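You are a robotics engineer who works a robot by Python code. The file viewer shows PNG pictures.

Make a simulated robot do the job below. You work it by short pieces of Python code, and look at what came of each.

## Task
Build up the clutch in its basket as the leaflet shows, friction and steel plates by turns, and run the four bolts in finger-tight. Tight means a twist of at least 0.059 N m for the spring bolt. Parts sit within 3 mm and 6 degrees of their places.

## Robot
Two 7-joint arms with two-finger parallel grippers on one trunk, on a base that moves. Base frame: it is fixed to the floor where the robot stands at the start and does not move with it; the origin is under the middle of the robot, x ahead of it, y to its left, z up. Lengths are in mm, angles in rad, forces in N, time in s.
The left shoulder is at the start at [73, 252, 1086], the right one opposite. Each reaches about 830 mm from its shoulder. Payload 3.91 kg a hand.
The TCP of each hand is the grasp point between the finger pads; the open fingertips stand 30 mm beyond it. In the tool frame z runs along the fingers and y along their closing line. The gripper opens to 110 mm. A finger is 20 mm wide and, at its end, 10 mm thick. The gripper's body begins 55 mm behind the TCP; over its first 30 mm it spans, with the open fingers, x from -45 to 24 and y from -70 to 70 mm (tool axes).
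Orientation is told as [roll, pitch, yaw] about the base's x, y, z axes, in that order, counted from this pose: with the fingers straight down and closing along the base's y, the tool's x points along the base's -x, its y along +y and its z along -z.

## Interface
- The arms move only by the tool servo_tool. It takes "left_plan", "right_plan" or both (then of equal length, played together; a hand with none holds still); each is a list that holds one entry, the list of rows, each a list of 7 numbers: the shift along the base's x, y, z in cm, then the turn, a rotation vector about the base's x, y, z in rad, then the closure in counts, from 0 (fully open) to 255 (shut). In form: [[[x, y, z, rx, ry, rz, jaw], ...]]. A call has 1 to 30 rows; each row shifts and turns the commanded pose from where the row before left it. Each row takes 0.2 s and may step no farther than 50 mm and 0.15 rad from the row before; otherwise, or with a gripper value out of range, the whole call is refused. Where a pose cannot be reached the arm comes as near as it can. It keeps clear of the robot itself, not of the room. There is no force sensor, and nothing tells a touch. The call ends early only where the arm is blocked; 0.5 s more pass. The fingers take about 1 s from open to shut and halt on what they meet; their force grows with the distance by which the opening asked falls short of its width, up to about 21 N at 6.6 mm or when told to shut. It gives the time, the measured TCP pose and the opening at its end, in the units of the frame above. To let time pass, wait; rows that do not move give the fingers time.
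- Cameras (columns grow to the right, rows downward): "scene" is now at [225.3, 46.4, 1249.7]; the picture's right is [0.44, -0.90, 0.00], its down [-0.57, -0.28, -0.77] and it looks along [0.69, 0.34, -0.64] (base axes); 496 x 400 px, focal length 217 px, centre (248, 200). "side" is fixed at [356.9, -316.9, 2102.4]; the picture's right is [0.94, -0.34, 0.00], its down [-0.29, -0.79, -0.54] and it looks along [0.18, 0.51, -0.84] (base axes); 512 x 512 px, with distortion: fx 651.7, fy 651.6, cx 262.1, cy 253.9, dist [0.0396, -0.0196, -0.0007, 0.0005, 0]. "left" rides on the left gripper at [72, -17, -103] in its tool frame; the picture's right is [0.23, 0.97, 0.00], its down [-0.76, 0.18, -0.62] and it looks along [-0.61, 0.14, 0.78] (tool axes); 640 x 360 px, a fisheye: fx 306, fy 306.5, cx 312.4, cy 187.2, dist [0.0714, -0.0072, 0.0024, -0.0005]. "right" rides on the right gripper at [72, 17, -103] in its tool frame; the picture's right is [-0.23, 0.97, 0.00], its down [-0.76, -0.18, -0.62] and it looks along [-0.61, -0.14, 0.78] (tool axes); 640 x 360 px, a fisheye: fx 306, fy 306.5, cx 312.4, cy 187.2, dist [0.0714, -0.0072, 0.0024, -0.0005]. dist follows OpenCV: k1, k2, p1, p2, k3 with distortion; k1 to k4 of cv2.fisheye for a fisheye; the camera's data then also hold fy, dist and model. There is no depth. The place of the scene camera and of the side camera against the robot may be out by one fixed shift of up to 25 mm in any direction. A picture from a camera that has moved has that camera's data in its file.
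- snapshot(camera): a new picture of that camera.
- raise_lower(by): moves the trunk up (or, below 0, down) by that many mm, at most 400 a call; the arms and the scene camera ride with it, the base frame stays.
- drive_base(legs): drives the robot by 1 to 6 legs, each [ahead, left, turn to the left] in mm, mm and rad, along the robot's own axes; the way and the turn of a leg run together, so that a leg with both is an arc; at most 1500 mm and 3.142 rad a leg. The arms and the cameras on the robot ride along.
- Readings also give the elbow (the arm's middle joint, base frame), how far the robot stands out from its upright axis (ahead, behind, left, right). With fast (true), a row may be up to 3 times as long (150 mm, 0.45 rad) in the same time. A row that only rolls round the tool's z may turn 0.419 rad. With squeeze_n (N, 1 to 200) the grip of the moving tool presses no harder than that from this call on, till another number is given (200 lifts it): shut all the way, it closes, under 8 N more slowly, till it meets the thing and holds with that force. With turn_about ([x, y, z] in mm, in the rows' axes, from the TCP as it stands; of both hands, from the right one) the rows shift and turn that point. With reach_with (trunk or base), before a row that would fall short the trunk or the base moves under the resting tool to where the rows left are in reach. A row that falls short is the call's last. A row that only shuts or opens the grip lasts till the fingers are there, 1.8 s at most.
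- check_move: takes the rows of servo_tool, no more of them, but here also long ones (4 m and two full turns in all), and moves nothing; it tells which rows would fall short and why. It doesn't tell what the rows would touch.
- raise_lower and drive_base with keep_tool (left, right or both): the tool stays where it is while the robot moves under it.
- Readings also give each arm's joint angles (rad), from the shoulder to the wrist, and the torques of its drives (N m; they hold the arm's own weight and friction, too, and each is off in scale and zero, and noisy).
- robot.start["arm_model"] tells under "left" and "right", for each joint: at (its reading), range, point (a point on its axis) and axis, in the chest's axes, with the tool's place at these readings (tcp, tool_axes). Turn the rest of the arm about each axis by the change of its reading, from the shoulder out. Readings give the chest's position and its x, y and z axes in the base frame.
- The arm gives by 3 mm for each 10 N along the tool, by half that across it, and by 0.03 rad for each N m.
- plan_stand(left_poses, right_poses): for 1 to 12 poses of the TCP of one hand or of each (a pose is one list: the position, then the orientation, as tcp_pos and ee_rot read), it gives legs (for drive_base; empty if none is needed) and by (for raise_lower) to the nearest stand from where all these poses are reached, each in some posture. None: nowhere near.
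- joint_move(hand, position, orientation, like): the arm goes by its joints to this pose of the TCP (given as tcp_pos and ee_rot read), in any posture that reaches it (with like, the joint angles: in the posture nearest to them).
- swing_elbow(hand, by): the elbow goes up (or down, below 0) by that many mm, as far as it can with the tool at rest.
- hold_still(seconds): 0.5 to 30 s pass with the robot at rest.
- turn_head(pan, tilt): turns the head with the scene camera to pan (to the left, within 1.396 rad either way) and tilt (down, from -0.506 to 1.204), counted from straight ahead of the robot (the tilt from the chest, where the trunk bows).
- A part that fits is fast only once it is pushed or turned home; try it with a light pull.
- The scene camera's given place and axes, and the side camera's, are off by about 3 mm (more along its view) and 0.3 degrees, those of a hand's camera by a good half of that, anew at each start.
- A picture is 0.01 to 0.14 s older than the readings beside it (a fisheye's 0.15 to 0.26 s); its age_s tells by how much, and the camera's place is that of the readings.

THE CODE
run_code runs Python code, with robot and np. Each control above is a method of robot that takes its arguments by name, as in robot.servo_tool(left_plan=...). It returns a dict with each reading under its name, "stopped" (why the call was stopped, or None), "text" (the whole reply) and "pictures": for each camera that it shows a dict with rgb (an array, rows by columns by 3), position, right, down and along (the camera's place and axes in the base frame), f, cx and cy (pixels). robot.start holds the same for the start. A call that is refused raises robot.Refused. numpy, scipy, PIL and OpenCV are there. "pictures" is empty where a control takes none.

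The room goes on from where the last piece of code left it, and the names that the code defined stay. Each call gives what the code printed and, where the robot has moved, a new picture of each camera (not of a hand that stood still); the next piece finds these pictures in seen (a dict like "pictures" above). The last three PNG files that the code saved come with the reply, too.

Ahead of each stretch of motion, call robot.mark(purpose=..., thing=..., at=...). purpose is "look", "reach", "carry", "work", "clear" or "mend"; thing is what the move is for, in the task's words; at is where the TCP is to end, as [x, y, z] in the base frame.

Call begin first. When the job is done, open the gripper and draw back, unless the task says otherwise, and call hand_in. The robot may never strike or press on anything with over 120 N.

Request:
begin()

```text
The code runs in /workdir/runs/start0.
clock: 0.0
left_tcp_pos: [375.4, 386.4, 1188.1]
left_ee_rot: [0.001, 0.0, 0.001]
left_opening: 110.1
left_joint angles: [0.489, 2.189, 0.538, 1.817, 2.304, -1.796, 0.522]
left_joint torques: [8.1, 10.94, 6.81, -4.49, 0.12, 0.06, -0.11]
left_elbow: [108.5, 516.4, 1289.9]
right_tcp_pos: [365.4, 25.9, 1164.6]
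right_ee_rot: [0.0, 0.0, 0.001]
right_opening: 109.7
right_joint angles: [2.457, 0.072, -1.103, 1.627, 1.988, -2.011, 1.735]
right_joint torques: [15.06, 1.36, 7.68, -1.94, 0.07, -0.08, 0.08]
right_elbow: [381.8, -250.3, 1209.4]
trunk travel left (down, up): [-350.0, 164.0]
robot x, y, heading: [3.3, 0.5, 0.001]
stands out: [452.0, 306.0, 595.0, 321.0]
chest position: [56.5, -0.1, 1096.2]
chest axes: [[0.8595, 0.0, -0.5112], [0.0, 1.0, 0.0], [0.5112, 0.0, 0.8595]]
head pan, tilt: [0.461, 0.695]
at 0 s; pictures: scene, right, left, side
```

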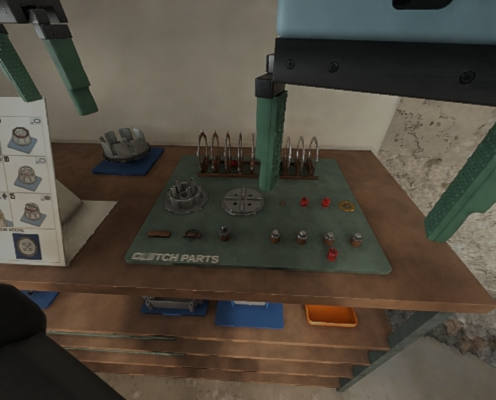

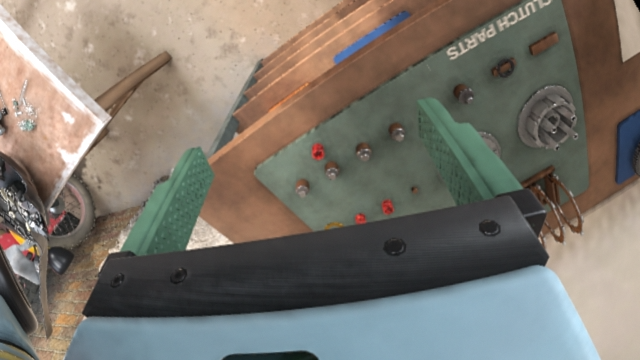

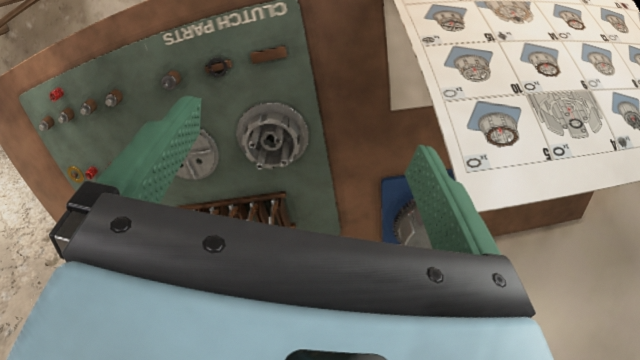

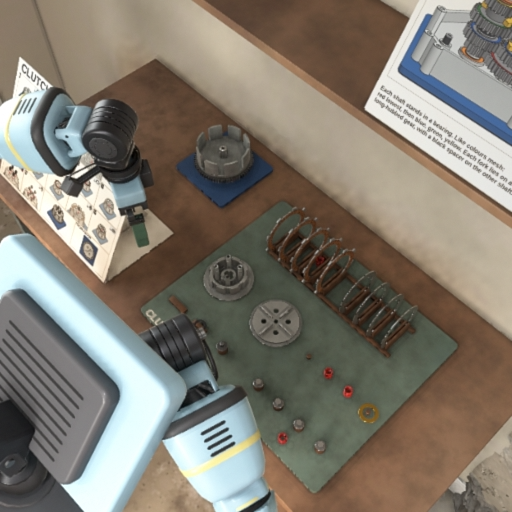

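```python
import numpy as np, cv2, json
from PIL import Image
print(robot.start.keys())
for k,v in robot.start['pictures'].items():
    print(k,{a:(b if a!='rgb' else b.shape) for a,b in v.items()})
print(robot.start['arm_model'])
def save(img,name,s=1,crop=None):
    if crop is not None:
        x0,y0,x1,y1=crop; img=img[y0:y1,x0:x1]
    if s!=1: img=cv2.resize(img,None,fx=s,fy=s,interpolation=cv2.INTER_CUBIC)
    Image.fromarray(img).save(name)
P=robot.start['pictures']
save(P['side']['rgb'],'a.png',3)
save(P['scene']['rgb'],'b.png',3)
save(P['left']['rgb'][::-1,::-1].copy(),'c.png',2.5)
print([m for m in dir(robot) if not m.startswith('_')])
```

```text
dict_keys(['stopped', 'text', 'clock', 'left_tcp_pos', 'left_ee_rot', 'left_opening', 'left_joint angles', 'left_joint torques', 'left_elbow', 'right_tcp_pos', 'right_ee_rot', 'right_opening', 'right_joint angles', 'right_joint torques', 'right_elbow', 'trunk travel left (down, up)', 'robot x, y, heading', 'stands out', 'chest position', 'chest axes', 'head pan, tilt', 'pictures', 'arm_model'])
scene {'position': array([ 225.3,   46.4, 1249.7]), 'right': array([ 0.4444, -0.8958,  0.    ]), 'down': array([-0.5739, -0.2847, -0.7679]), 'along': array([ 0.6879,  0.3412, -0.6406]), 'f': 217.1, 'cx': 248.0, 'cy': 200.0, 'age_s': 0.025, 'rgb': (400, 496, 3)}
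right {'position': array([ 293.2,   41.9, 1268.9]), 'right': array([ 2.283e-01,  9.735e-01, -6.000e-04]), 'down': array([ 0.7618, -0.1782,  0.6228]), 'along': array([ 0.6062, -0.1427, -0.7824]), 'f': 306.0, 'cx': 312.4, 'cy': 187.2, 'fy': 306.5, 'dist': array([ 0.0714, -0.0072,  0.0024, -0.0005]), 'model': 'fisheye', 'age_s': 0.173, 'rgb': (360, 640, 3)}
left {'position': array([ 302.9,  368.9, 1290.9]), 'right': array([-2.273e-01,  9.738e-01,  6.000e-04]), 'down': array([0.7604, 0.1771, 0.6248]), 'along': array([ 0.6084,  0.1425, -0.7808]), 'f': 306.0, 'cx': 312.4, 'cy': 187.2, 'fy': 306.5, 'dist': array([ 0.0714, -0.0072,  0.0024, -0.0005]), 'model': 'fisheye', 'age_s': 0.207, 'rgb': (360, 640, 3)}
side {'position': array([ 356.9, -316.9, 2102.4]), 'right': array([ 0.9401, -0.341 ,  0.    ]), 'down': array([-0.2868, -0.7908, -0.5407]), 'along': array([ 0.1844,  0.5083, -0.8412]), 'f': 651.7, 'cx': 262.1, 'cy': 253.9, 'fy': 651.6, 'dist': array([ 0.0396, -0.0196, -0.0007,  0.0005,  0.    ]), 'model': 'radial', 'age_s': 0.029, 'rgb': (512, 512, 3)}
{'left': {'at': [0.48817, 2.18794, 0.53669, 1.81724, 2.30349, -1.79525, 0.52185], 'range': [[-1.15192, 2.96706], [-0.40143, 2.56563], [-2.56563, 2.56563], [0.03491, 2.51327], [-2.86234, 2.86234], [-2.00713, 2.00713], [-3.00197, 3.00197]], 'point': [[20.0, 182.0, 0.0], [20.0, 252.0, 0.0], [-7.1, 333.4, 51.0], [-53.4, 514.5, 193.2], [3.0, 488.3, 275.0], [131.0, 386.8, 405.2], [159.1, 386.8, 358.0]], 'axis': [[0.0, -1.0, 0.0], [0.8832, 0.0, 0.469], [0.2714, -0.8155, -0.5111], [0.7803, 0.4973, -0.3792], [-0.6126, 0.4859, -0.6234], [-0.4284, -0.8669, -0.2547], [-0.5112, 0.0001, 0.8595]], 'slides': [False, False, False, False, False, False, False], 'tcp': [228.1, 386.8, 241.9], 'tool_axes': [[-0.8595, -0.0001, -0.5112], [0.0, 1.0, -0.0001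], [0.5112, -0.0001, -0.8595]]}, 'right': {'at': [2.4569, 0.07086, -1.10305, 1.627, 1.98723, -2.0101, 1.73468], 'range': [[-1.15192, 2.96706], [-0.40143, 2.56563], [-2.56563, 2.56563], [0.03491, 2.51327], [-2.86234, 2.86234], [-2.00713, 2.00713], [-3.00197, 3.00197]], 'point': [[20.0, -182.0, 0.0], [20.0, -252.0, 0.0], [83.0, -259.1, 77.1], [220.7, -248.8, 267.2], [205.2, -161.7, 319.4], [133.3, 24.9, 380.0], [161.4, 24.9, 332.7]], 'axis': [[0.0, -1.0, 0.0], [0.7746, 0.0, -0.6324], [0.6309, -0.0707, 0.7727], [-0.7116, -0.4497, 0.5398], [-0.3443, 0.8929, 0.29], [0.848, 0.1631, 0.5043], [0.5112, 0.0, -0.8595]], 'slides': [False, False, False, False, False, False, False], 'tcp': [230.4, 24.9, 216.7], 'tool_axes': [[-0.8595, 0.0, -0.5112], [0.0, 1.0, 0.0], [0.5112, 0.0, -0.8595]]}}
['Refused', 'start']
at 0 s; pictures: a.png, b.png, c.png
```

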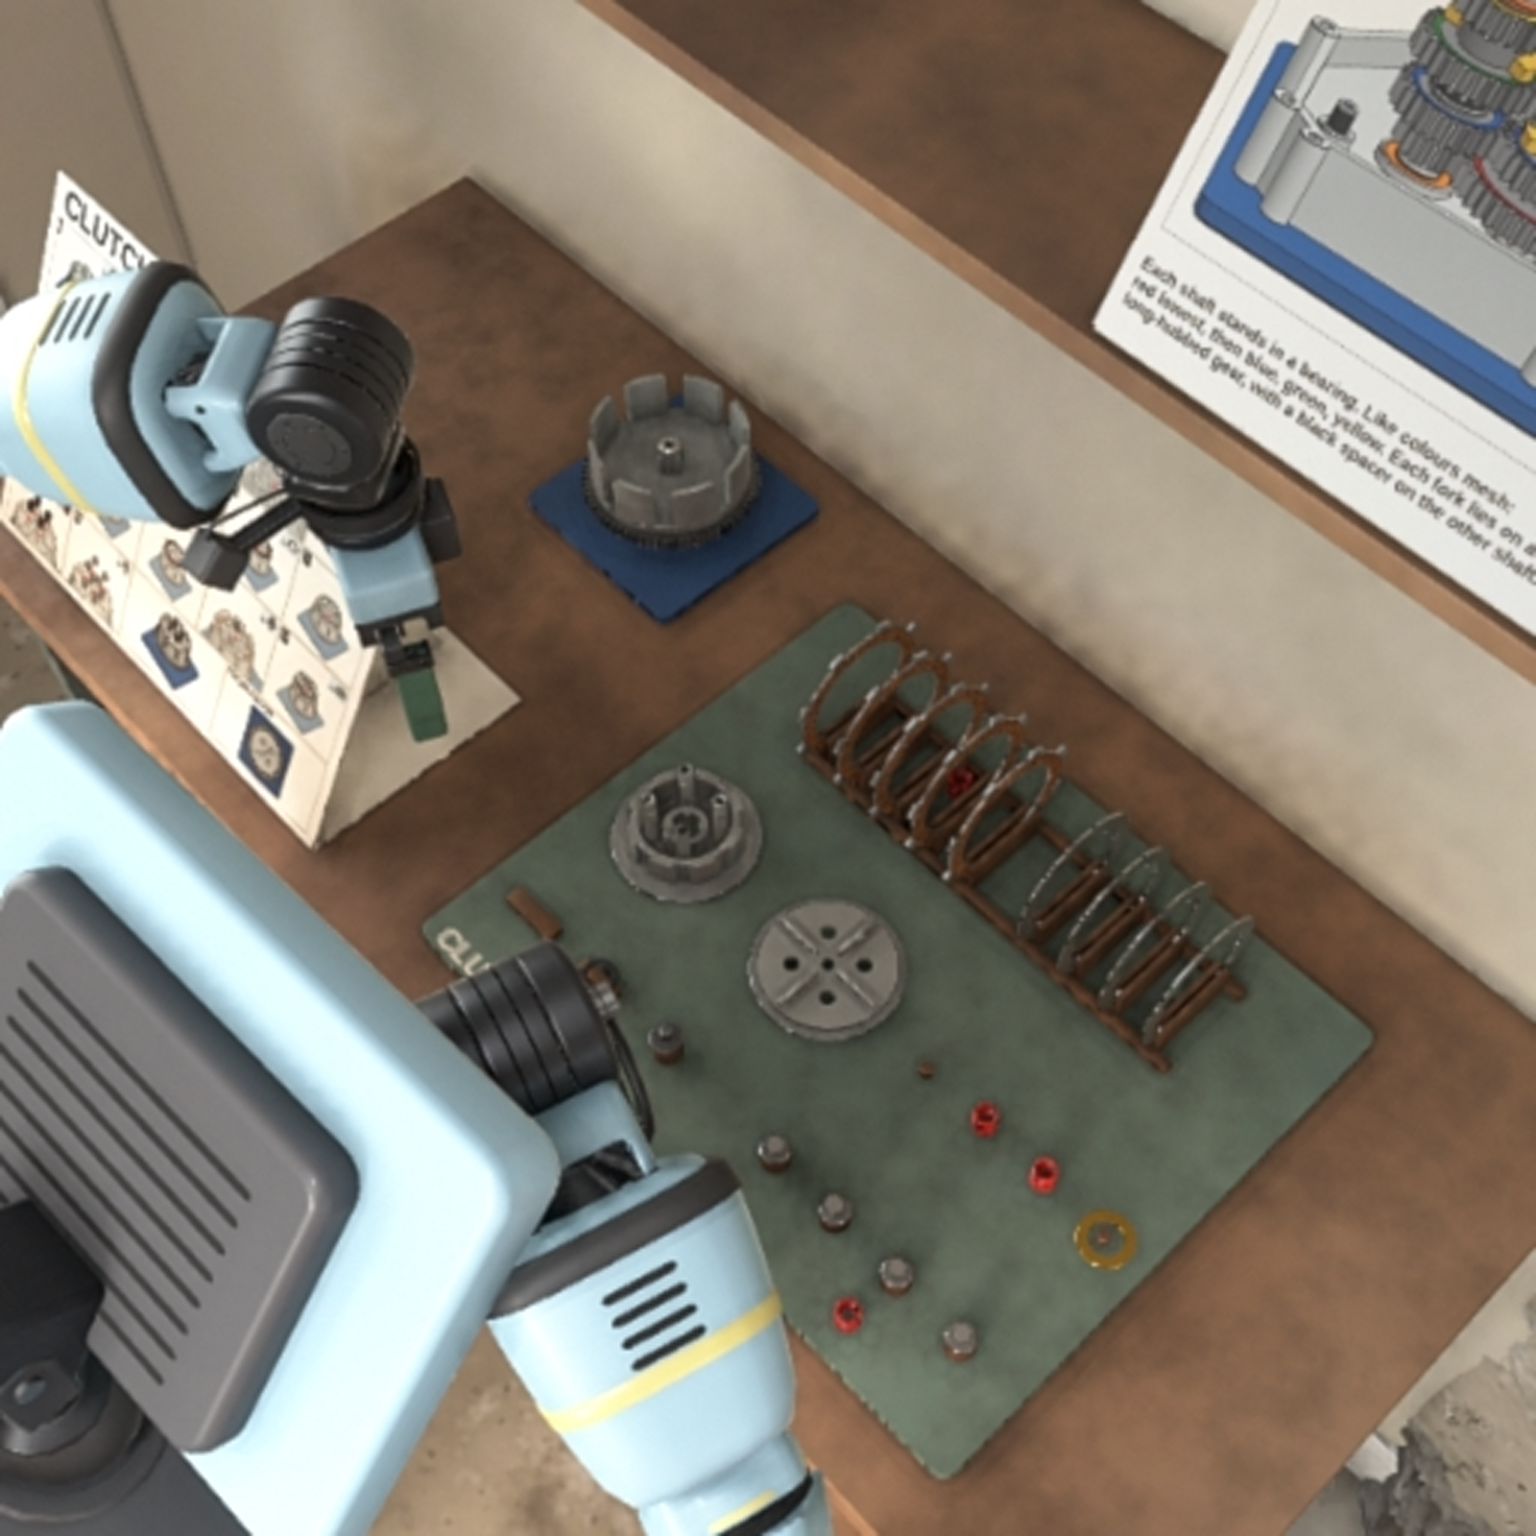

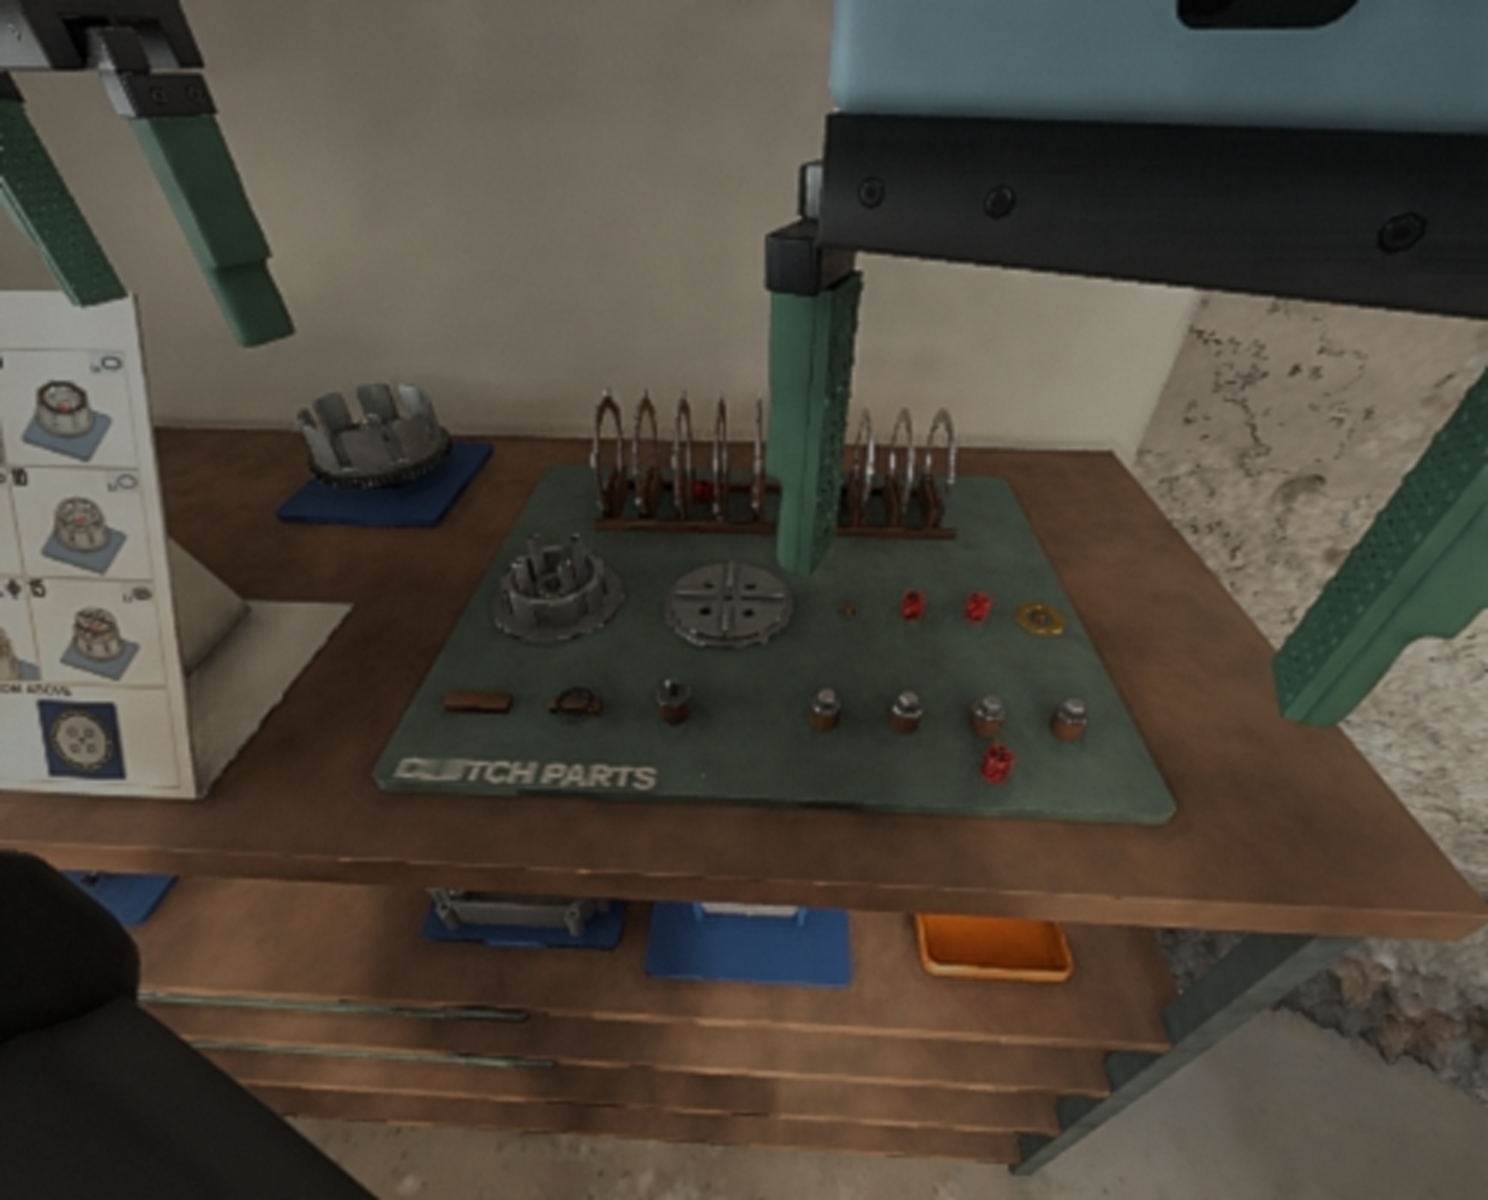

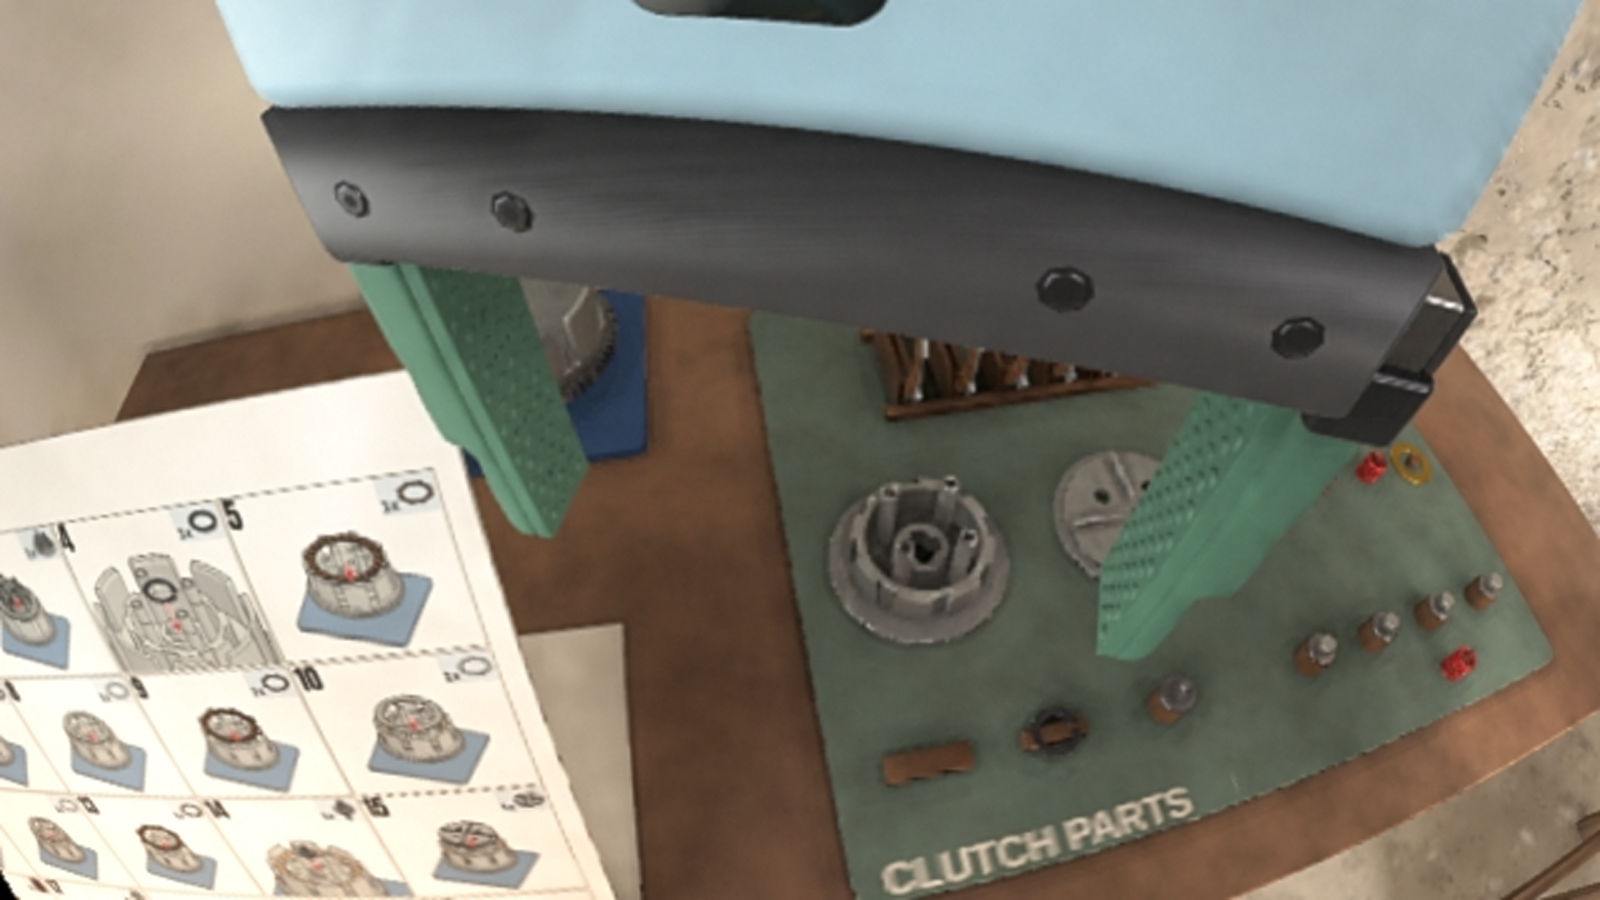

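```python
from scipy.spatial.transform import Rotation as Rot
from scipy.optimize import least_squares
np.set_printoptions(precision=2,suppress=True,linewidth=160)
def camR(c):
    R=np.array([c['right'],c['down'],c['along']],float)
    u,s,vt=np.linalg.svd(R); return u@vt
def proj(c,X):
    X=np.atleast_2d(np.array(X,float)); p=(X-c['position'])@camR(c).T
    fx=c['f']; fy=c.get('fy',fx); m=c.get('model')
    if m=='fisheye':
        r=np.hypot(p[:,0],p[:,1]); th=np.arctan2(r,p[:,2]); k=c['dist']
        td=th*(1+k[0]*th**2+k[1]*th**4+k[2]*th**6+k[3]*th**8)
        s=td/np.maximum(r,1e-9); x=p[:,0]*s; y=p[:,1]*s
    else:
        x=p[:,0]/p[:,2]; y=p[:,1]/p[:,2]
        if m=='radial':
            k1,k2,p1,p2,k3=c['dist']; r2=x*x+y*y; d=1+k1*r2+k2*r2**2+k3*r2**3
            x,y=x*d+2*p1*x*y+p2*(r2+2*x*x), y*d+p1*(r2+2*y*y)+2*p2*x*y
    return np.stack([fx*x+c['cx'],fy*y+c['cy']],1)
def ray(c,uv):
    uv=np.atleast_2d(np.array(uv,float)); fx=c['f']; fy=c.get('fy',fx); m=c.get('model')
    x=(uv[:,0]-c['cx'])/fx; y=(uv[:,1]-c['cy'])/fy
    if m=='fisheye':
        td=np.hypot(x,y); th=td.copy(); k=c['dist']
        for i in range(20):
            th=td/(1+k[0]*th**2+k[1]*th**4+k[2]*th**6+k[3]*th**8)
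        s=np.sin(th)/np.maximum(td,1e-9); d=np.stack([x*s,y*s,np.cos(th)],1)
    else:
        if m=='radial':
            K=np.array([[fx,0,c['cx']],[0,fy,c['cy']],[0,0,1]])
            q=cv2.undistortPoints(uv.reshape(-1,1,2),K,np.array(c['dist'])).reshape(-1,2); x,y=q[:,0],q[:,1]
        d=np.stack([x,y,np.ones_like(x)],1); d/=np.linalg.norm(d,axis=1)[:,None]
    return d@camR(c)
def onz(c,uv,z):
    d=ray(c,uv); t=(z-c['position'][2])/d[:,2]; return c['position']+d*t[:,None]
def tri(obs):
    A=np.zeros((3,3)); b=np.zeros(3)
    for c,uv in obs:
        d=ray(c,uv)[0]; M=np.eye(3)-np.outer(d,d); A+=M; b+=M@c['position']
    X=np.linalg.solve(A,b)
    return X,[np.round(proj(c,X)[0]-np.array(uv),1) for c,uv in obs]
S0=dict(P)
def U(x,y,s=3): return ((x+.5)/s-.5,(y+.5)/s-.5)
def UL(x,y,s=2.5): return (639-((x+.5)/s-.5),359-((y+.5)/s-.5))
pts={'platec':((828,964),(728,597),None),'hubtop':((686,825),(555,577),(925,548)),'lifter':((665,1035),(673,688),(1178,690)),
'bolt1':((773,1148),(826,696),(1322,645)),'bolt4':((960,1335),(1074,708),(1490,584)),'washer':((1105,1239),(1040,618),(1411,463)),
'spr':((848,1314),(997,764),(1459,662)),'shaft':((669,445),(372,420),None),'matcorner':((420,927),(373,783),None),'matc2':((945,1482),(1177,822),(1555,660)),'block':((535,912),(478,701),(928,762))}
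for n,(a,b,c) in pts.items():
    o=[(P['side'],U(*a)),(P['scene'],U(*b))]
    print(n,*tri(o))
    if c: print('    scene+left',*tri([(P['scene'],U(*b)),(P['left'],UL(*c))]))
robot.mark(purpose='look',thing='leaflet',at=[375,386,1188])
r=robot.turn_head(pan=1.25,tilt=0.55)
print(r['text'])
S1=r['pictures']
save(S1['scene']['rgb'],'a.png',3)
```

```text
platec [588.87 241.92 909.49] [array([-0.1, -0.2]), array([0.1, 0.1])]
hubtop [529.99 368.55 927.71] [array([-0.1, -0.1]), array([0.1, 0. ])]
    scene+left [516.78 358.4  937.4 ] [array([-0.9,  1. ]), array([-1.1,  2.1])]
lifter [466.43 219.13 930.94] [array([0. , 0.1]), array([-0.1, -0. ])]
    scene+left [461.12 217.17 934.25] [array([-0.8,  0.9]), array([-0.8,  1.6])]
bolt1 [507.38 125.42 926.84] [array([-0.2, -0.9]), array([0.7, 0.6])]
    scene+left [500.68 126.22 931.86] [array([-0.7,  1. ]), array([-0.8,  1.6])]
bolt4 [574.6  -22.71 921.11] [array([ 0.1, -1. ]), array([0.7, 0.7])]
    scene+left [562.1  -18.28 930.32] [array([-0.9,  1.2]), array([-0.8,  1.5])]
washer [687.6    7.12 899.57] [array([-0. , -0.7]), array([0.4, 0.4])]
    scene+left [666.72  10.4  914.08] [array([-0.4,  0.6]), array([-0.4,  0.8])]
spr [516.7   14.39 910.14] [array([ 0.1, -0.5]), array([0.4, 0.4])]
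    scene+left [506.54  16.58 920.55] [array([-0.4,  0.7]), array([-0.4,  0.8])]
shaft [621.39 673.96 963.98] [array([0.9, 0.5]), array([-0.9, -0.2])]
matcorner [336.87 368.7  896.44] [array([1.2, 0.7]), array([-1.7,  0. ])]
matc2 [537.8  -93.25 891.39] [array([ 0.2, -0.6]), array([0.4, 0.5])]
    scene+left [521.86 -85.21 909.43] [array([-0.2,  0.4]), array([-0.2,  0.4])]
block [413.37 347.85 907.45] [array([0.5, 0.4]), array([-0.7, -0.1])]
    scene+left [407.18 337.81 917.22] [array([-0.4,  0.4]), array([-0.4,  0.8])]
clock: 1.0
left_tcp_pos: [375.4, 386.4, 1188.1]
left_ee_rot: [0.001, 0.0, 0.001]
left_opening: 110.1
left_joint angles: [0.489, 2.189, 0.538, 1.817, 2.304, -1.796, 0.522]
left_joint torques: [7.85, 10.71, 7.02, -4.61, 0.15, 0.02, -0.13]
left_elbow: [108.5, 516.4, 1289.9]
right_tcp_pos: [365.4, 25.9, 1164.6]
right_ee_rot: [0.0, 0.0, 0.001]
right_opening: 109.7
right_joint angles: [2.457, 0.072, -1.103, 1.627, 1.988, -2.011, 1.735]
right_joint torques: [14.71, 1.49, 7.61, -2.06, 0.05, -0.06, 0.03]
right_elbow: [381.8, -250.3, 1209.4]
trunk travel left (down, up): [-350.0, 164.0]
robot x, y, heading: [3.3, 0.5, 0.001]
stands out: [452.0, 306.0, 595.0, 321.0]
chest position: [56.5, -0.1, 1096.2]
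chest axes: [[0.8595, 0.0, -0.5112], [0.0, 1.0, 0.0], [0.5112, 0.0, 0.8595]]
head pan, tilt: [0.461, 0.695]
cut short: leg 1
Traceback (most recent call last):
  File "code2", line 57, in <module>
    save(S1['scene']['rgb'],'a.png',3)
         ~~^^^^^^^^^
KeyError: 'scene'
at 1 s; pictures: scene, side
```

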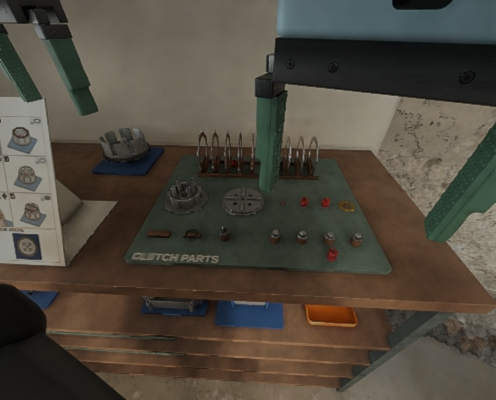

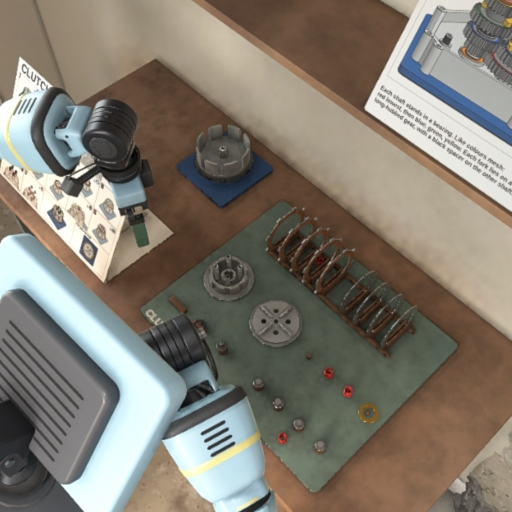

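```python
print({k:v for k,v in r.items() if k not in('text',)})
```

```text
{'stopped': None, 'clock': 1.0, 'left_tcp_pos': [375.4, 386.4, 1188.1], 'left_ee_rot': [0.001, 0.0, 0.001], 'left_opening': 110.1, 'left_joint angles': [0.489, 2.189, 0.538, 1.817, 2.304, -1.796, 0.522], 'left_joint torques': [7.85, 10.71, 7.02, -4.61, 0.15, 0.02, -0.13], 'left_elbow': [108.5, 516.4, 1289.9], 'right_tcp_pos': [365.4, 25.9, 1164.6], 'right_ee_rot': [0.0, 0.0, 0.001], 'right_opening': 109.7, 'right_joint angles': [2.457, 0.072, -1.103, 1.627, 1.988, -2.011, 1.735], 'right_joint torques': [14.71, 1.49, 7.61, -2.06, 0.05, -0.06, 0.03], 'right_elbow': [381.8, -250.3, 1209.4], 'trunk travel left (down, up)': [-350.0, 164.0], 'robot x, y, heading': [3.3, 0.5, 0.001], 'stands out': [452.0, 306.0, 595.0, 321.0], 'chest position': [56.5, -0.1, 1096.2], 'chest axes': [[0.8595, 0.0, -0.5112], [0.0, 1.0, 0.0], [0.5112, 0.0, 0.8595]], 'head pan, tilt': [0.461, 0.695], 'cut short': 'leg 1', 'pictures': {}}
at 1 s; pictures: none, as the robot has not moved
```

```python
import time
A=0.41
def T(X):
    X=np.array(X,float); return np.array([X[...,0]*np.cos(A)+X[...,1]*np.sin(A),-X[...,0]*np.sin(A)+X[...,1]*np.cos(A),X[...,2]]).T
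def B(t):
    t=np.array(t,float); return np.array([t[...,0]*np.cos(A)-t[...,1]*np.sin(A),t[...,0]*np.sin(A)+t[...,1]*np.cos(A),t[...,2]]).T
for n,uv in {'tabBL':(467,178),'leafR_bot':(312,845),'foot back':(521,698),'mat BL':(848,602),'mat BR':(1375,1038),'matFL':(420,927),'matFR':(945,1482),'blue1':(665,622),'blue2':(820,508),'blue3':(527,497),'tabfront1':(0,590),'tabfront2':(830,1500),'rackL':(800,757),'rackR':(1168,1068),'tabback':(1535,1030),'tabright':(1535,1240),'tabr2':(1250,1535)}.items():
    X=onz(P['side'],U(*uv),897)[0]; print(n,X,T(X))
print(tri([(P['scene'],U(133,293)),(P['left'],UL(410,372))]))
print(tri([(P['scene'],U(60,405)),(P['left'],UL(347,565))]))
print(tri([(P['scene'],U(78,740)),(P['side'],U(266,752))]))
for h in ['left','right']:
    poses=[list(B([838,370,960]))+[0,0,A],list(B([838,370,1060]))+[0,0,A],list(B([790,100,1030]))+[0,0,A],list(B([515,200,930]))+[0,0,A]]
    poses=[[float(x) for x in p] for p in poses]
    print(h,robot.plan_stand(**{h+'_poses':poses})['text'])
    poses+=[[float(x) for x in list(B([790,-200,1030]))+[0,0,A]],[float(x) for x in list(B([515,-250,930]))+[0,0,A]]]
    print(h,robot.plan_stand(**{h+'_poses':poses})['text'])
```

```text
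tabBL [ 563.16 1099.5   897.  ] [954.76 783.89 897.  ]
leafR_bot [279.07 461.32 897.  ] [439.83 311.84 897.  ]
foot back [453.39 533.51 897.  ] [628.47 308.57 897.  ]
mat BL [715.63 534.37 897.  ] [869.33 204.83 897.  ]
mat BR [916.17  71.22 897.  ] [ 868.63 -299.87  897.  ]
matFL [335.03 370.87 897.  ] [455.09 206.59 897.  ]
matFR [536.35 -95.07 897.  ] [ 454.   -300.98  897.  ]
blue1 [576.61 564.29 897.  ] [753.75 287.68 897.  ]
blue2 [728.18 630.04 897.  ] [918.97 287.56 897.  ]
blue3 [511.24 720.7  897.  ] [756.15 457.18 897.  ]
tabfront1 [103.46 767.66 897.  ] [400.88 662.8  897.  ]
tabfront2 [468.93 -81.46 897.  ] [ 397.6  -261.63  897.  ]
rackL [631.58 412.96 897.  ] [743.85 126.98 897.  ]
rackR [776.65  98.35 897.  ] [ 751.49 -219.38  897.  ]
tabback [1019.23   40.41  897.  ] [ 950.87 -369.21  897.  ]
tabright [941.59 -84.99 897.  ] [ 829.67 -453.28  897.  ]
tabr2 [ 691.77 -182.02  897.  ] [ 561.88 -442.68  897.  ]
(array([ 410.61,  506.62, 1151.56]), [array([-2.2,  1.4]), array([-3. ,  4.8])])
(array([ 364.35,  529.07, 1105.33]), [array([ 0.3, -0.1]), array([ 0.3, -0.4])])
(array([268.32, 528.81, 926.35]), [array([-1.1,  0.3]), array([0.7, 0.1])])
left legs: [[0.0, 300.0, 0.0], [0.0, 0.0, -0.524]]
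by: 100.0
left legs: None
by: None
right legs: [[-75.0, 450.0, 0.0], [0.0, 0.0, 1.571]]
by: 0.0
right legs: None
by: None
at 1 s; pictures: scene, side
```

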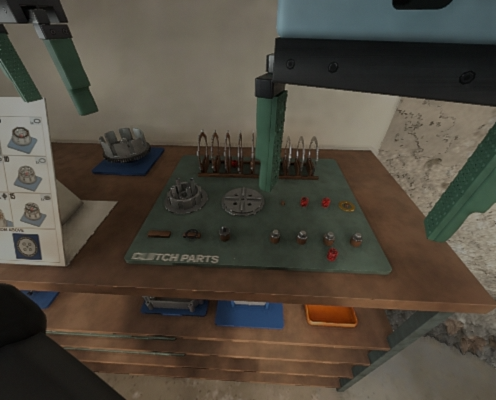

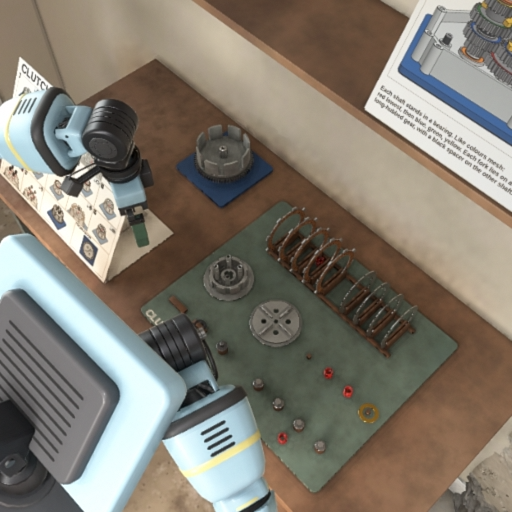

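```python
AM=robot.start['arm_model']
def rotm(ax,a):
    x,y,z=ax; c=np.cos(a); s=np.sin(a); C=1-c
    return np.array([[c+x*x*C,x*y*C-z*s,x*z*C+y*s],[y*x*C+z*s,c+y*y*C,y*z*C-x*s],[z*x*C-y*s,z*y*C+x*s,c+z*z*C]])
def orth(R):
    u,s,vt=np.linalg.svd(R); return u@vt
ARM={}
for h in AM:
    m=AM[h]; ax=np.array(m['axis']); ax/=np.linalg.norm(ax,axis=1)[:,None]
    ARM[h]=dict(at=np.array(m['at']),rng=np.array(m['range']),pt=np.array(m['point']),ax=ax,tcp=np.array(m['tcp']),R=orth(np.array(m['tool_axes']).T))
def fk(h,q):
    m=ARM[h]; R=np.eye(3); t=np.zeros(3); pts=[];axs=[]
    for i in range(7):
        pts.append(R@m['pt'][i]+t); axs.append(R@m['ax'][i])
        Ri=rotm(m['ax'][i],q[i]-m['at'][i]); t=t+R@(m['pt'][i]-Ri@m['pt'][i]); R=R@Ri
    return R@m['tcp']+t,R@m['R'],np.array(pts),np.array(axs)
R0=np.diag([-1.,1,-1])
def Rrpy(rpy): return Rot.from_euler('xyz',rpy).as_matrix()@R0
def rpyR(R): return Rot.from_matrix(R@R0.T).as_euler('xyz')
def Rz(a): return rotm((0,0,1),a)
def Ry(a): return rotm((0,1,0),a)
def Rx(a): return rotm((1,0,0),a)
def ik(h,p,R,q0,it=60,mg=0.03,null=0.15):
    m=ARM[h]; q=np.array(q0,float); lo=m['rng'][:,0]+mg; hi=m['rng'][:,1]-mg; mid=(lo+hi)/2; half=(hi-lo)/2
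    for k in range(it):
        t,Rt,pts,axs=fk(h,q)
        e=np.r_[(p-t)/300,Rot.from_matrix(R@Rt.T).as_rotvec()]
        if k>it*0.6 and np.linalg.norm(e)<5e-4: break
        J=np.vstack([np.cross(axs,t-pts).T/300,axs.T])
        Ji=J.T@np.linalg.inv(J@J.T+1e-3*np.eye(6))
        dq=Ji@e
        if k<it*0.6:
            g=-((q-mid)/half)**5; dq+=null*(np.eye(7)-Ji@J)@g
        n=np.abs(dq).max()
        if n>0.4: dq*=0.4/n
        q=np.clip(q+dq,lo,hi)
    t,Rt,pts,axs=fk(h,q)
    err=np.linalg.norm(p-t)+300*np.linalg.norm(Rot.from_matrix(R@Rt.T).as_rotvec())
    return q,err,np.min(np.minimum(q-m['rng'][:,0],m['rng'][:,1]-q)),pts
st=robot.start
Cp=np.array(st['chest position']); CR=orth(np.array(st['chest axes']).T)
for h in ARM:
    t,R,pts,_=fk(h,st[h+'_joint angles']); print(Cp+CR@t,rpyR(CR@R),(Cp+pts@CR.T))
for q4 in [0.035,0.3,0.5,0.8,1.2,2,2.5]:
    q=np.array(st['right_joint angles']); q[3]=q4; t,R,pts,_=fk('right',q); print(q4,np.linalg.norm(pts[5]-pts[1]))
# shelf edge
c=P['side']
for uv in [U(580,0),U(1535,690),U(1535,660)]:
    d=T(ray(c,uv)[0]); o=T(c['position'])
    print([ (u,(o+d*(u-o[0])/d[0]).round()) for u in (955,900,800,700)])
```

```text
[ 375.98  386.38 1188.26] [ 0. -0. -0.] [[  73.69  181.9  1085.98]
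 [  73.69  251.9  1085.98]
 [  76.42  333.24 1143.75]
 [ 109.19  514.16 1289.88]
 [ 199.38  487.87 1331.52]
 [ 375.79  386.21 1378.25]
 [ 375.87  386.26 1323.32]]
[ 365.48   24.27 1164.82] [-0.  0. -0.] [[  73.69 -182.1  1085.98]
 [  73.69 -252.1  1085.98]
 [ 167.24 -259.31 1120.04]
 [ 382.76 -249.28 1213.07]
 [ 396.21 -162.22 1265.89]
 [ 365.58   24.37 1354.81]
 [ 365.53   24.34 1299.79]]
0.035 641.0029729918763
0.3 641.8402659953526
0.5 635.0269825935201
0.8 612.9687920027964
1.2 562.3165391731164
2 396.8882879762386
2.5 259.89418609103217
[(955, array([ 955.,  586., 1185.])), (900, array([ 900.,  512., 1252.])), (800, array([ 800.,  377., 1374.])), (700, array([ 700.,  242., 1495.]))]
[(955, array([ 955., -260., 1177.])), (900, array([ 900., -272., 1244.])), (800, array([ 800., -295., 1367.])), (700, array([ 700., -318., 1490.]))]
[(955, array([ 955., -251., 1198.])), (900, array([ 900., -265., 1264.])), (800, array([ 800., -289., 1384.])), (700, array([ 700., -313., 1504.]))]
at 1 s; pictures: none, as the robot has not moved
```

```python
c=P['side']
for uv in [U(1140,0),U(1230,55)]:
    d=T(ray(c,uv)[0]); o=T(c['position']); print('shelf back',(o+d*(955-o[0])/d[0]).round())
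c=P['scene']
print('leg foot',T(onz(c,U(1015,1172),0)[0]))
for uv in [U(1000,925),U(1000,1040),U(1000,1090),U(1000,1128),U(1000,1160)]:
    d=T(ray(c,uv)[0]); o=T(c['position']); print([(u,(o+d*(u-o[0])/d[0]).round()[2]) for u in (400,430,460)])
def down(yaw): return Rz(yaw)@R0      # table frame
def horiz(az,s):  # tool z along azimuth az, y up (s=1) or down
    z=np.array([np.cos(az),np.sin(az),0]); y=np.array([0,0,s*1.]); return np.stack([np.cross(y,z),y,z],1)
def evalstand(h,u,v,hd,dz,poses,verbose=False):
    Rb=Rz(hd); cp=np.array([u,v,0])+Rb@(Cp-[3.3,0,0]+[0,0,dz]); cr=Rb@CR
    out=[]
    seeds=[np.array(st['left_joint angles']),np.array([1.5,1.0,-0.6,1.2,1.8,-1.6,0.8]),np.array([1.5,1.0,0.6,1.2,-1.8,1.6,0.8])]
    for n,p,Rs in poses:
        best=(-1,None,None)
        for R in Rs:
            for s in seeds[1:2]:
                q,err,mg,pts=ik(h,cr.T@(np.array(p,float)-cp),cr.T@R,s,it=30)
                sc=min(np.min(np.minimum(q-ARM[h]['rng'][:,0],ARM[h]['rng'][:,1]-q)),q[3]-0.35) if err<3 else -err/100
                if best[1] is None or sc>best[0]: best=(sc,q,cp+cr@pts[3])
        out.append(best[0])
        if verbose: print(n,round(best[0],2),best[1],best[2].round())
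    return np.array(out)
poses=[('bask',(838,372,960),[down(0.6)]),('bask hi',(838,372,1080),[down(0.6)]),('hub',(633,126,940),[down(0)]),('ring',(515,85,935),[down(0)]),('bolt1',(515,-85,950),[down(0)]),('bolt4',(515,-250,950),[down(0)]),
('wash',(636,-267,930),[down(0)]),('rackL',(790,100,1030),[down(0)]),('rackR',(790,-200,1030),[down(0)]),('rackR hi',(790,-200,1130),[Ry(-0.5)@down(0)])]
t0=time.time()
for h,hds,vs in (('right',(0,0.4,0.8),(200,300,400)),('left',(0,-0.4,-0.8),(-200,-100,0))):
  for u in (40,100):
    for hd in hds:
        for v in vs:
            print(h,u,hd,v,evalstand(h,u,v,hd,120,poses))
print(time.time()-t0)
```

```text
shelf back [ 955.   93. 1446.]
shelf back [ 955.   32. 1446.]
leg foot [ 440.96 -431.2     0.  ]
[(400, np.float64(868.0)), (430, np.float64(802.0)), (460, np.float64(737.0))]
[(400, np.float64(680.0)), (430, np.float64(582.0)), (460, np.float64(484.0))]
[(400, np.float64(555.0)), (430, np.float64(436.0)), (460, np.float64(316.0))]
[(400, np.float64(429.0)), (430, np.float64(288.0)), (460, np.float64(148.0))]
[(400, np.float64(293.0)), (430, np.float64(129.0)), (460, np.float64(-35.0))]
right 40 0 200 [-2.9  -2.89  0.41  0.39  0.37  0.42  0.43 -0.67 -0.76  0.44]
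right 40 0 300 [-1.89 -1.88  0.4   0.38  0.4   0.46  0.39 -0.5  -1.14 -0.16]
right 40 0 400 [-1.48 -1.49  0.4   0.39  0.44  0.46 -0.48 -0.56 -1.68 -0.73]
right 40 0.4 200 [-1.22 -1.24  0.39  0.28  0.26  0.5   0.79  0.29  0.29  0.54]
right 40 0.4 300 [-0.71 -0.68  0.41  0.23  0.39  0.52  0.78  0.28 -0.28  0.57]
right 40 0.4 400 [-0.31 -0.26  0.5   0.3   0.5   0.61  0.05  0.28 -0.97  0.01]
right 40 0.8 200 [-0.16 -0.16  0.43 -0.16  0.15  0.1   0.41  0.3   0.63  0.41]
right 40 0.8 300 [ 0.4   0.21  0.42  0.06  0.12  0.12  0.47  0.46 -0.01  0.47]
right 40 0.8 400 [ 0.4   0.19  0.43  0.2   0.1   0.2  -0.41  0.63 -1.26 -0.04]
right 100 0 200 [-2.63 -2.58  0.4   0.37  0.34  0.49  0.44  0.08  0.1   0.52]
right 100 0 300 [-1.44 -1.42  0.39  0.36  0.43  0.58  0.46  0.32 -0.41  0.55]
right 100 0 400 [-0.77 -0.77  0.39  0.37  0.53  0.57  0.25  0.31 -1.01  0.05]
right 100 0.4 200 [-0.6  -0.6   0.38  0.08  0.06  0.36  0.69  0.29  0.29  0.62]
right 100 0.4 300 [ 0.01 -0.02  0.42  0.03  0.21  0.38  0.71  0.28  0.29  0.72]
right 100 0.4 400 [ 0.39  0.23  0.46  0.11  0.36  0.47  0.57  0.28 -0.36  0.61]
right 100 0.8 200 [ 0.39  0.22  0.21 -1.68 -0.31 -0.1   0.27  0.39  0.51  0.24]
right 100 0.8 300 [ 0.39  0.2   0.21 -1.21  0.04 -0.1   0.3   0.67  0.59  0.27]
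right 100 0.8 400 [ 0.42  0.18  0.31  0.07 -0.12  0.06  0.26  0.54 -0.47  0.42]
left 40 0 -200 [-2.06 -2.09  0.4   0.39  0.38  0.41  0.2  -0.57 -1.07 -0.05]
left 40 0 -100 [-1.62 -1.65  0.4   0.38  0.4   0.16 -0.97 -0.5  -1.79 -1.65]
left 40 0 0 [-1.31 -1.33  0.41  0.39  0.38 -1.78 -3.27 -0.67 -2.58 -3.09]
left 40 -0.4 -200 [-1.65 -1.67  0.58  0.27  0.26  0.37  0.41  0.28  0.31  0.39]
left 40 -0.4 -100 [-0.84 -0.87  0.45  0.23  0.35  0.38  0.42  0.28 -0.25  0.42]
left 40 -0.4 0 [-0.32 -0.34  0.4   0.31  0.37  0.4  -0.04  0.29 -0.87 -0.05]
left 40 -0.8 -200 [-0.94 -1.    0.4   0.17 -0.27  0.18  0.43  0.63  0.27  0.29]
left 40 -0.8 -100 [-0.53 -0.41  0.47  0.03  0.07  0.34  0.4   0.46  0.28  0.27]
left 40 -0.8 0 [ 0.35  0.16  0.41 -0.08  0.26  0.36  0.41  0.3   0.29  0.29]
left 100 0 -200 [-1.4  -1.44  0.4   0.35  0.37  0.4   0.35  0.31 -0.4   0.42]
left 100 0 -100 [-0.9  -0.92  0.39  0.36  0.39  0.2  -0.73  0.32 -1.53 -0.47]
left 100 0 0 [-0.57 -0.52  0.4   0.38  0.4  -1.54 -4.21  0.08 -3.   -1.89]
left 100 -0.4 -200 [-0.69 -0.8   0.51  0.07  0.07  0.35  0.39  0.28  0.3   0.32]
left 100 -0.4 -100 [0.11 0.09 0.44 0.03 0.23 0.38 0.41 0.28 0.31 0.34]
left 100 -0.4 0 [ 0.4   0.19  0.39  0.12  0.36  0.4   0.31  0.29 -0.34  0.4 ]
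left 100 -0.8 -200 [-0.43 -0.43  0.28 -0.19 -1.82 -0.03  0.41  0.54  0.27  0.22]
left 100 -0.8 -100 [ 0.39  0.39  0.25 -1.5  -0.86  0.29  0.39  0.67  0.28  0.2 ]
left 100 -0.8 0 [ 0.73  0.56  0.2  -1.51  0.11  0.35  0.39  0.39  0.29  0.23]
4.477853059768677
at 1 s; pictures: none, as the robot has not moved
```

```python
robot.mark(purpose='look',thing='floor between base and bench',at=[365,26,1165])
r=robot.turn_head(pan=0.461,tilt=1.2)
print(r['text'])
s=robot.snapshot(camera='scene'); print(s['text'])
c=s['pictures']['scene']; S_floor=c
save(c['rgb'],'a.png',3)
```

```text
clock: 2.0
left_tcp_pos: [375.4, 386.4, 1188.1]
left_ee_rot: [0.001, 0.0, 0.001]
left_opening: 110.1
left_joint angles: [0.489, 2.189, 0.538, 1.817, 2.304, -1.796, 0.522]
left_joint torques: [8.3, 10.7, 6.75, -4.62, 0.12, 0.05, -0.19]
left_elbow: [108.5, 516.4, 1289.9]
right_tcp_pos: [365.4, 25.9, 1164.6]
right_ee_rot: [0.0, 0.0, 0.001]
right_opening: 109.7
right_joint angles: [2.457, 0.072, -1.103, 1.627, 1.988, -2.011, 1.735]
right_joint torques: [14.68, 1.45, 7.36, -2.3, 0.02, -0.07, 0.08]
right_elbow: [381.8, -250.3, 1209.4]
trunk travel left (down, up): [-350.0, 164.0]
robot x, y, heading: [3.3, 0.5, 0.001]
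stands out: [452.0, 306.0, 595.0, 321.0]
chest position: [56.5, -0.1, 1096.2]
chest axes: [[0.8595, 0.0, -0.5112], [0.0, 1.0, 0.0], [0.5112, 0.0, 0.8595]]
head pan, tilt: [0.461, 0.695]
cut short: leg 1
taken
at 2 s; pictures: scene, side, a.png
```

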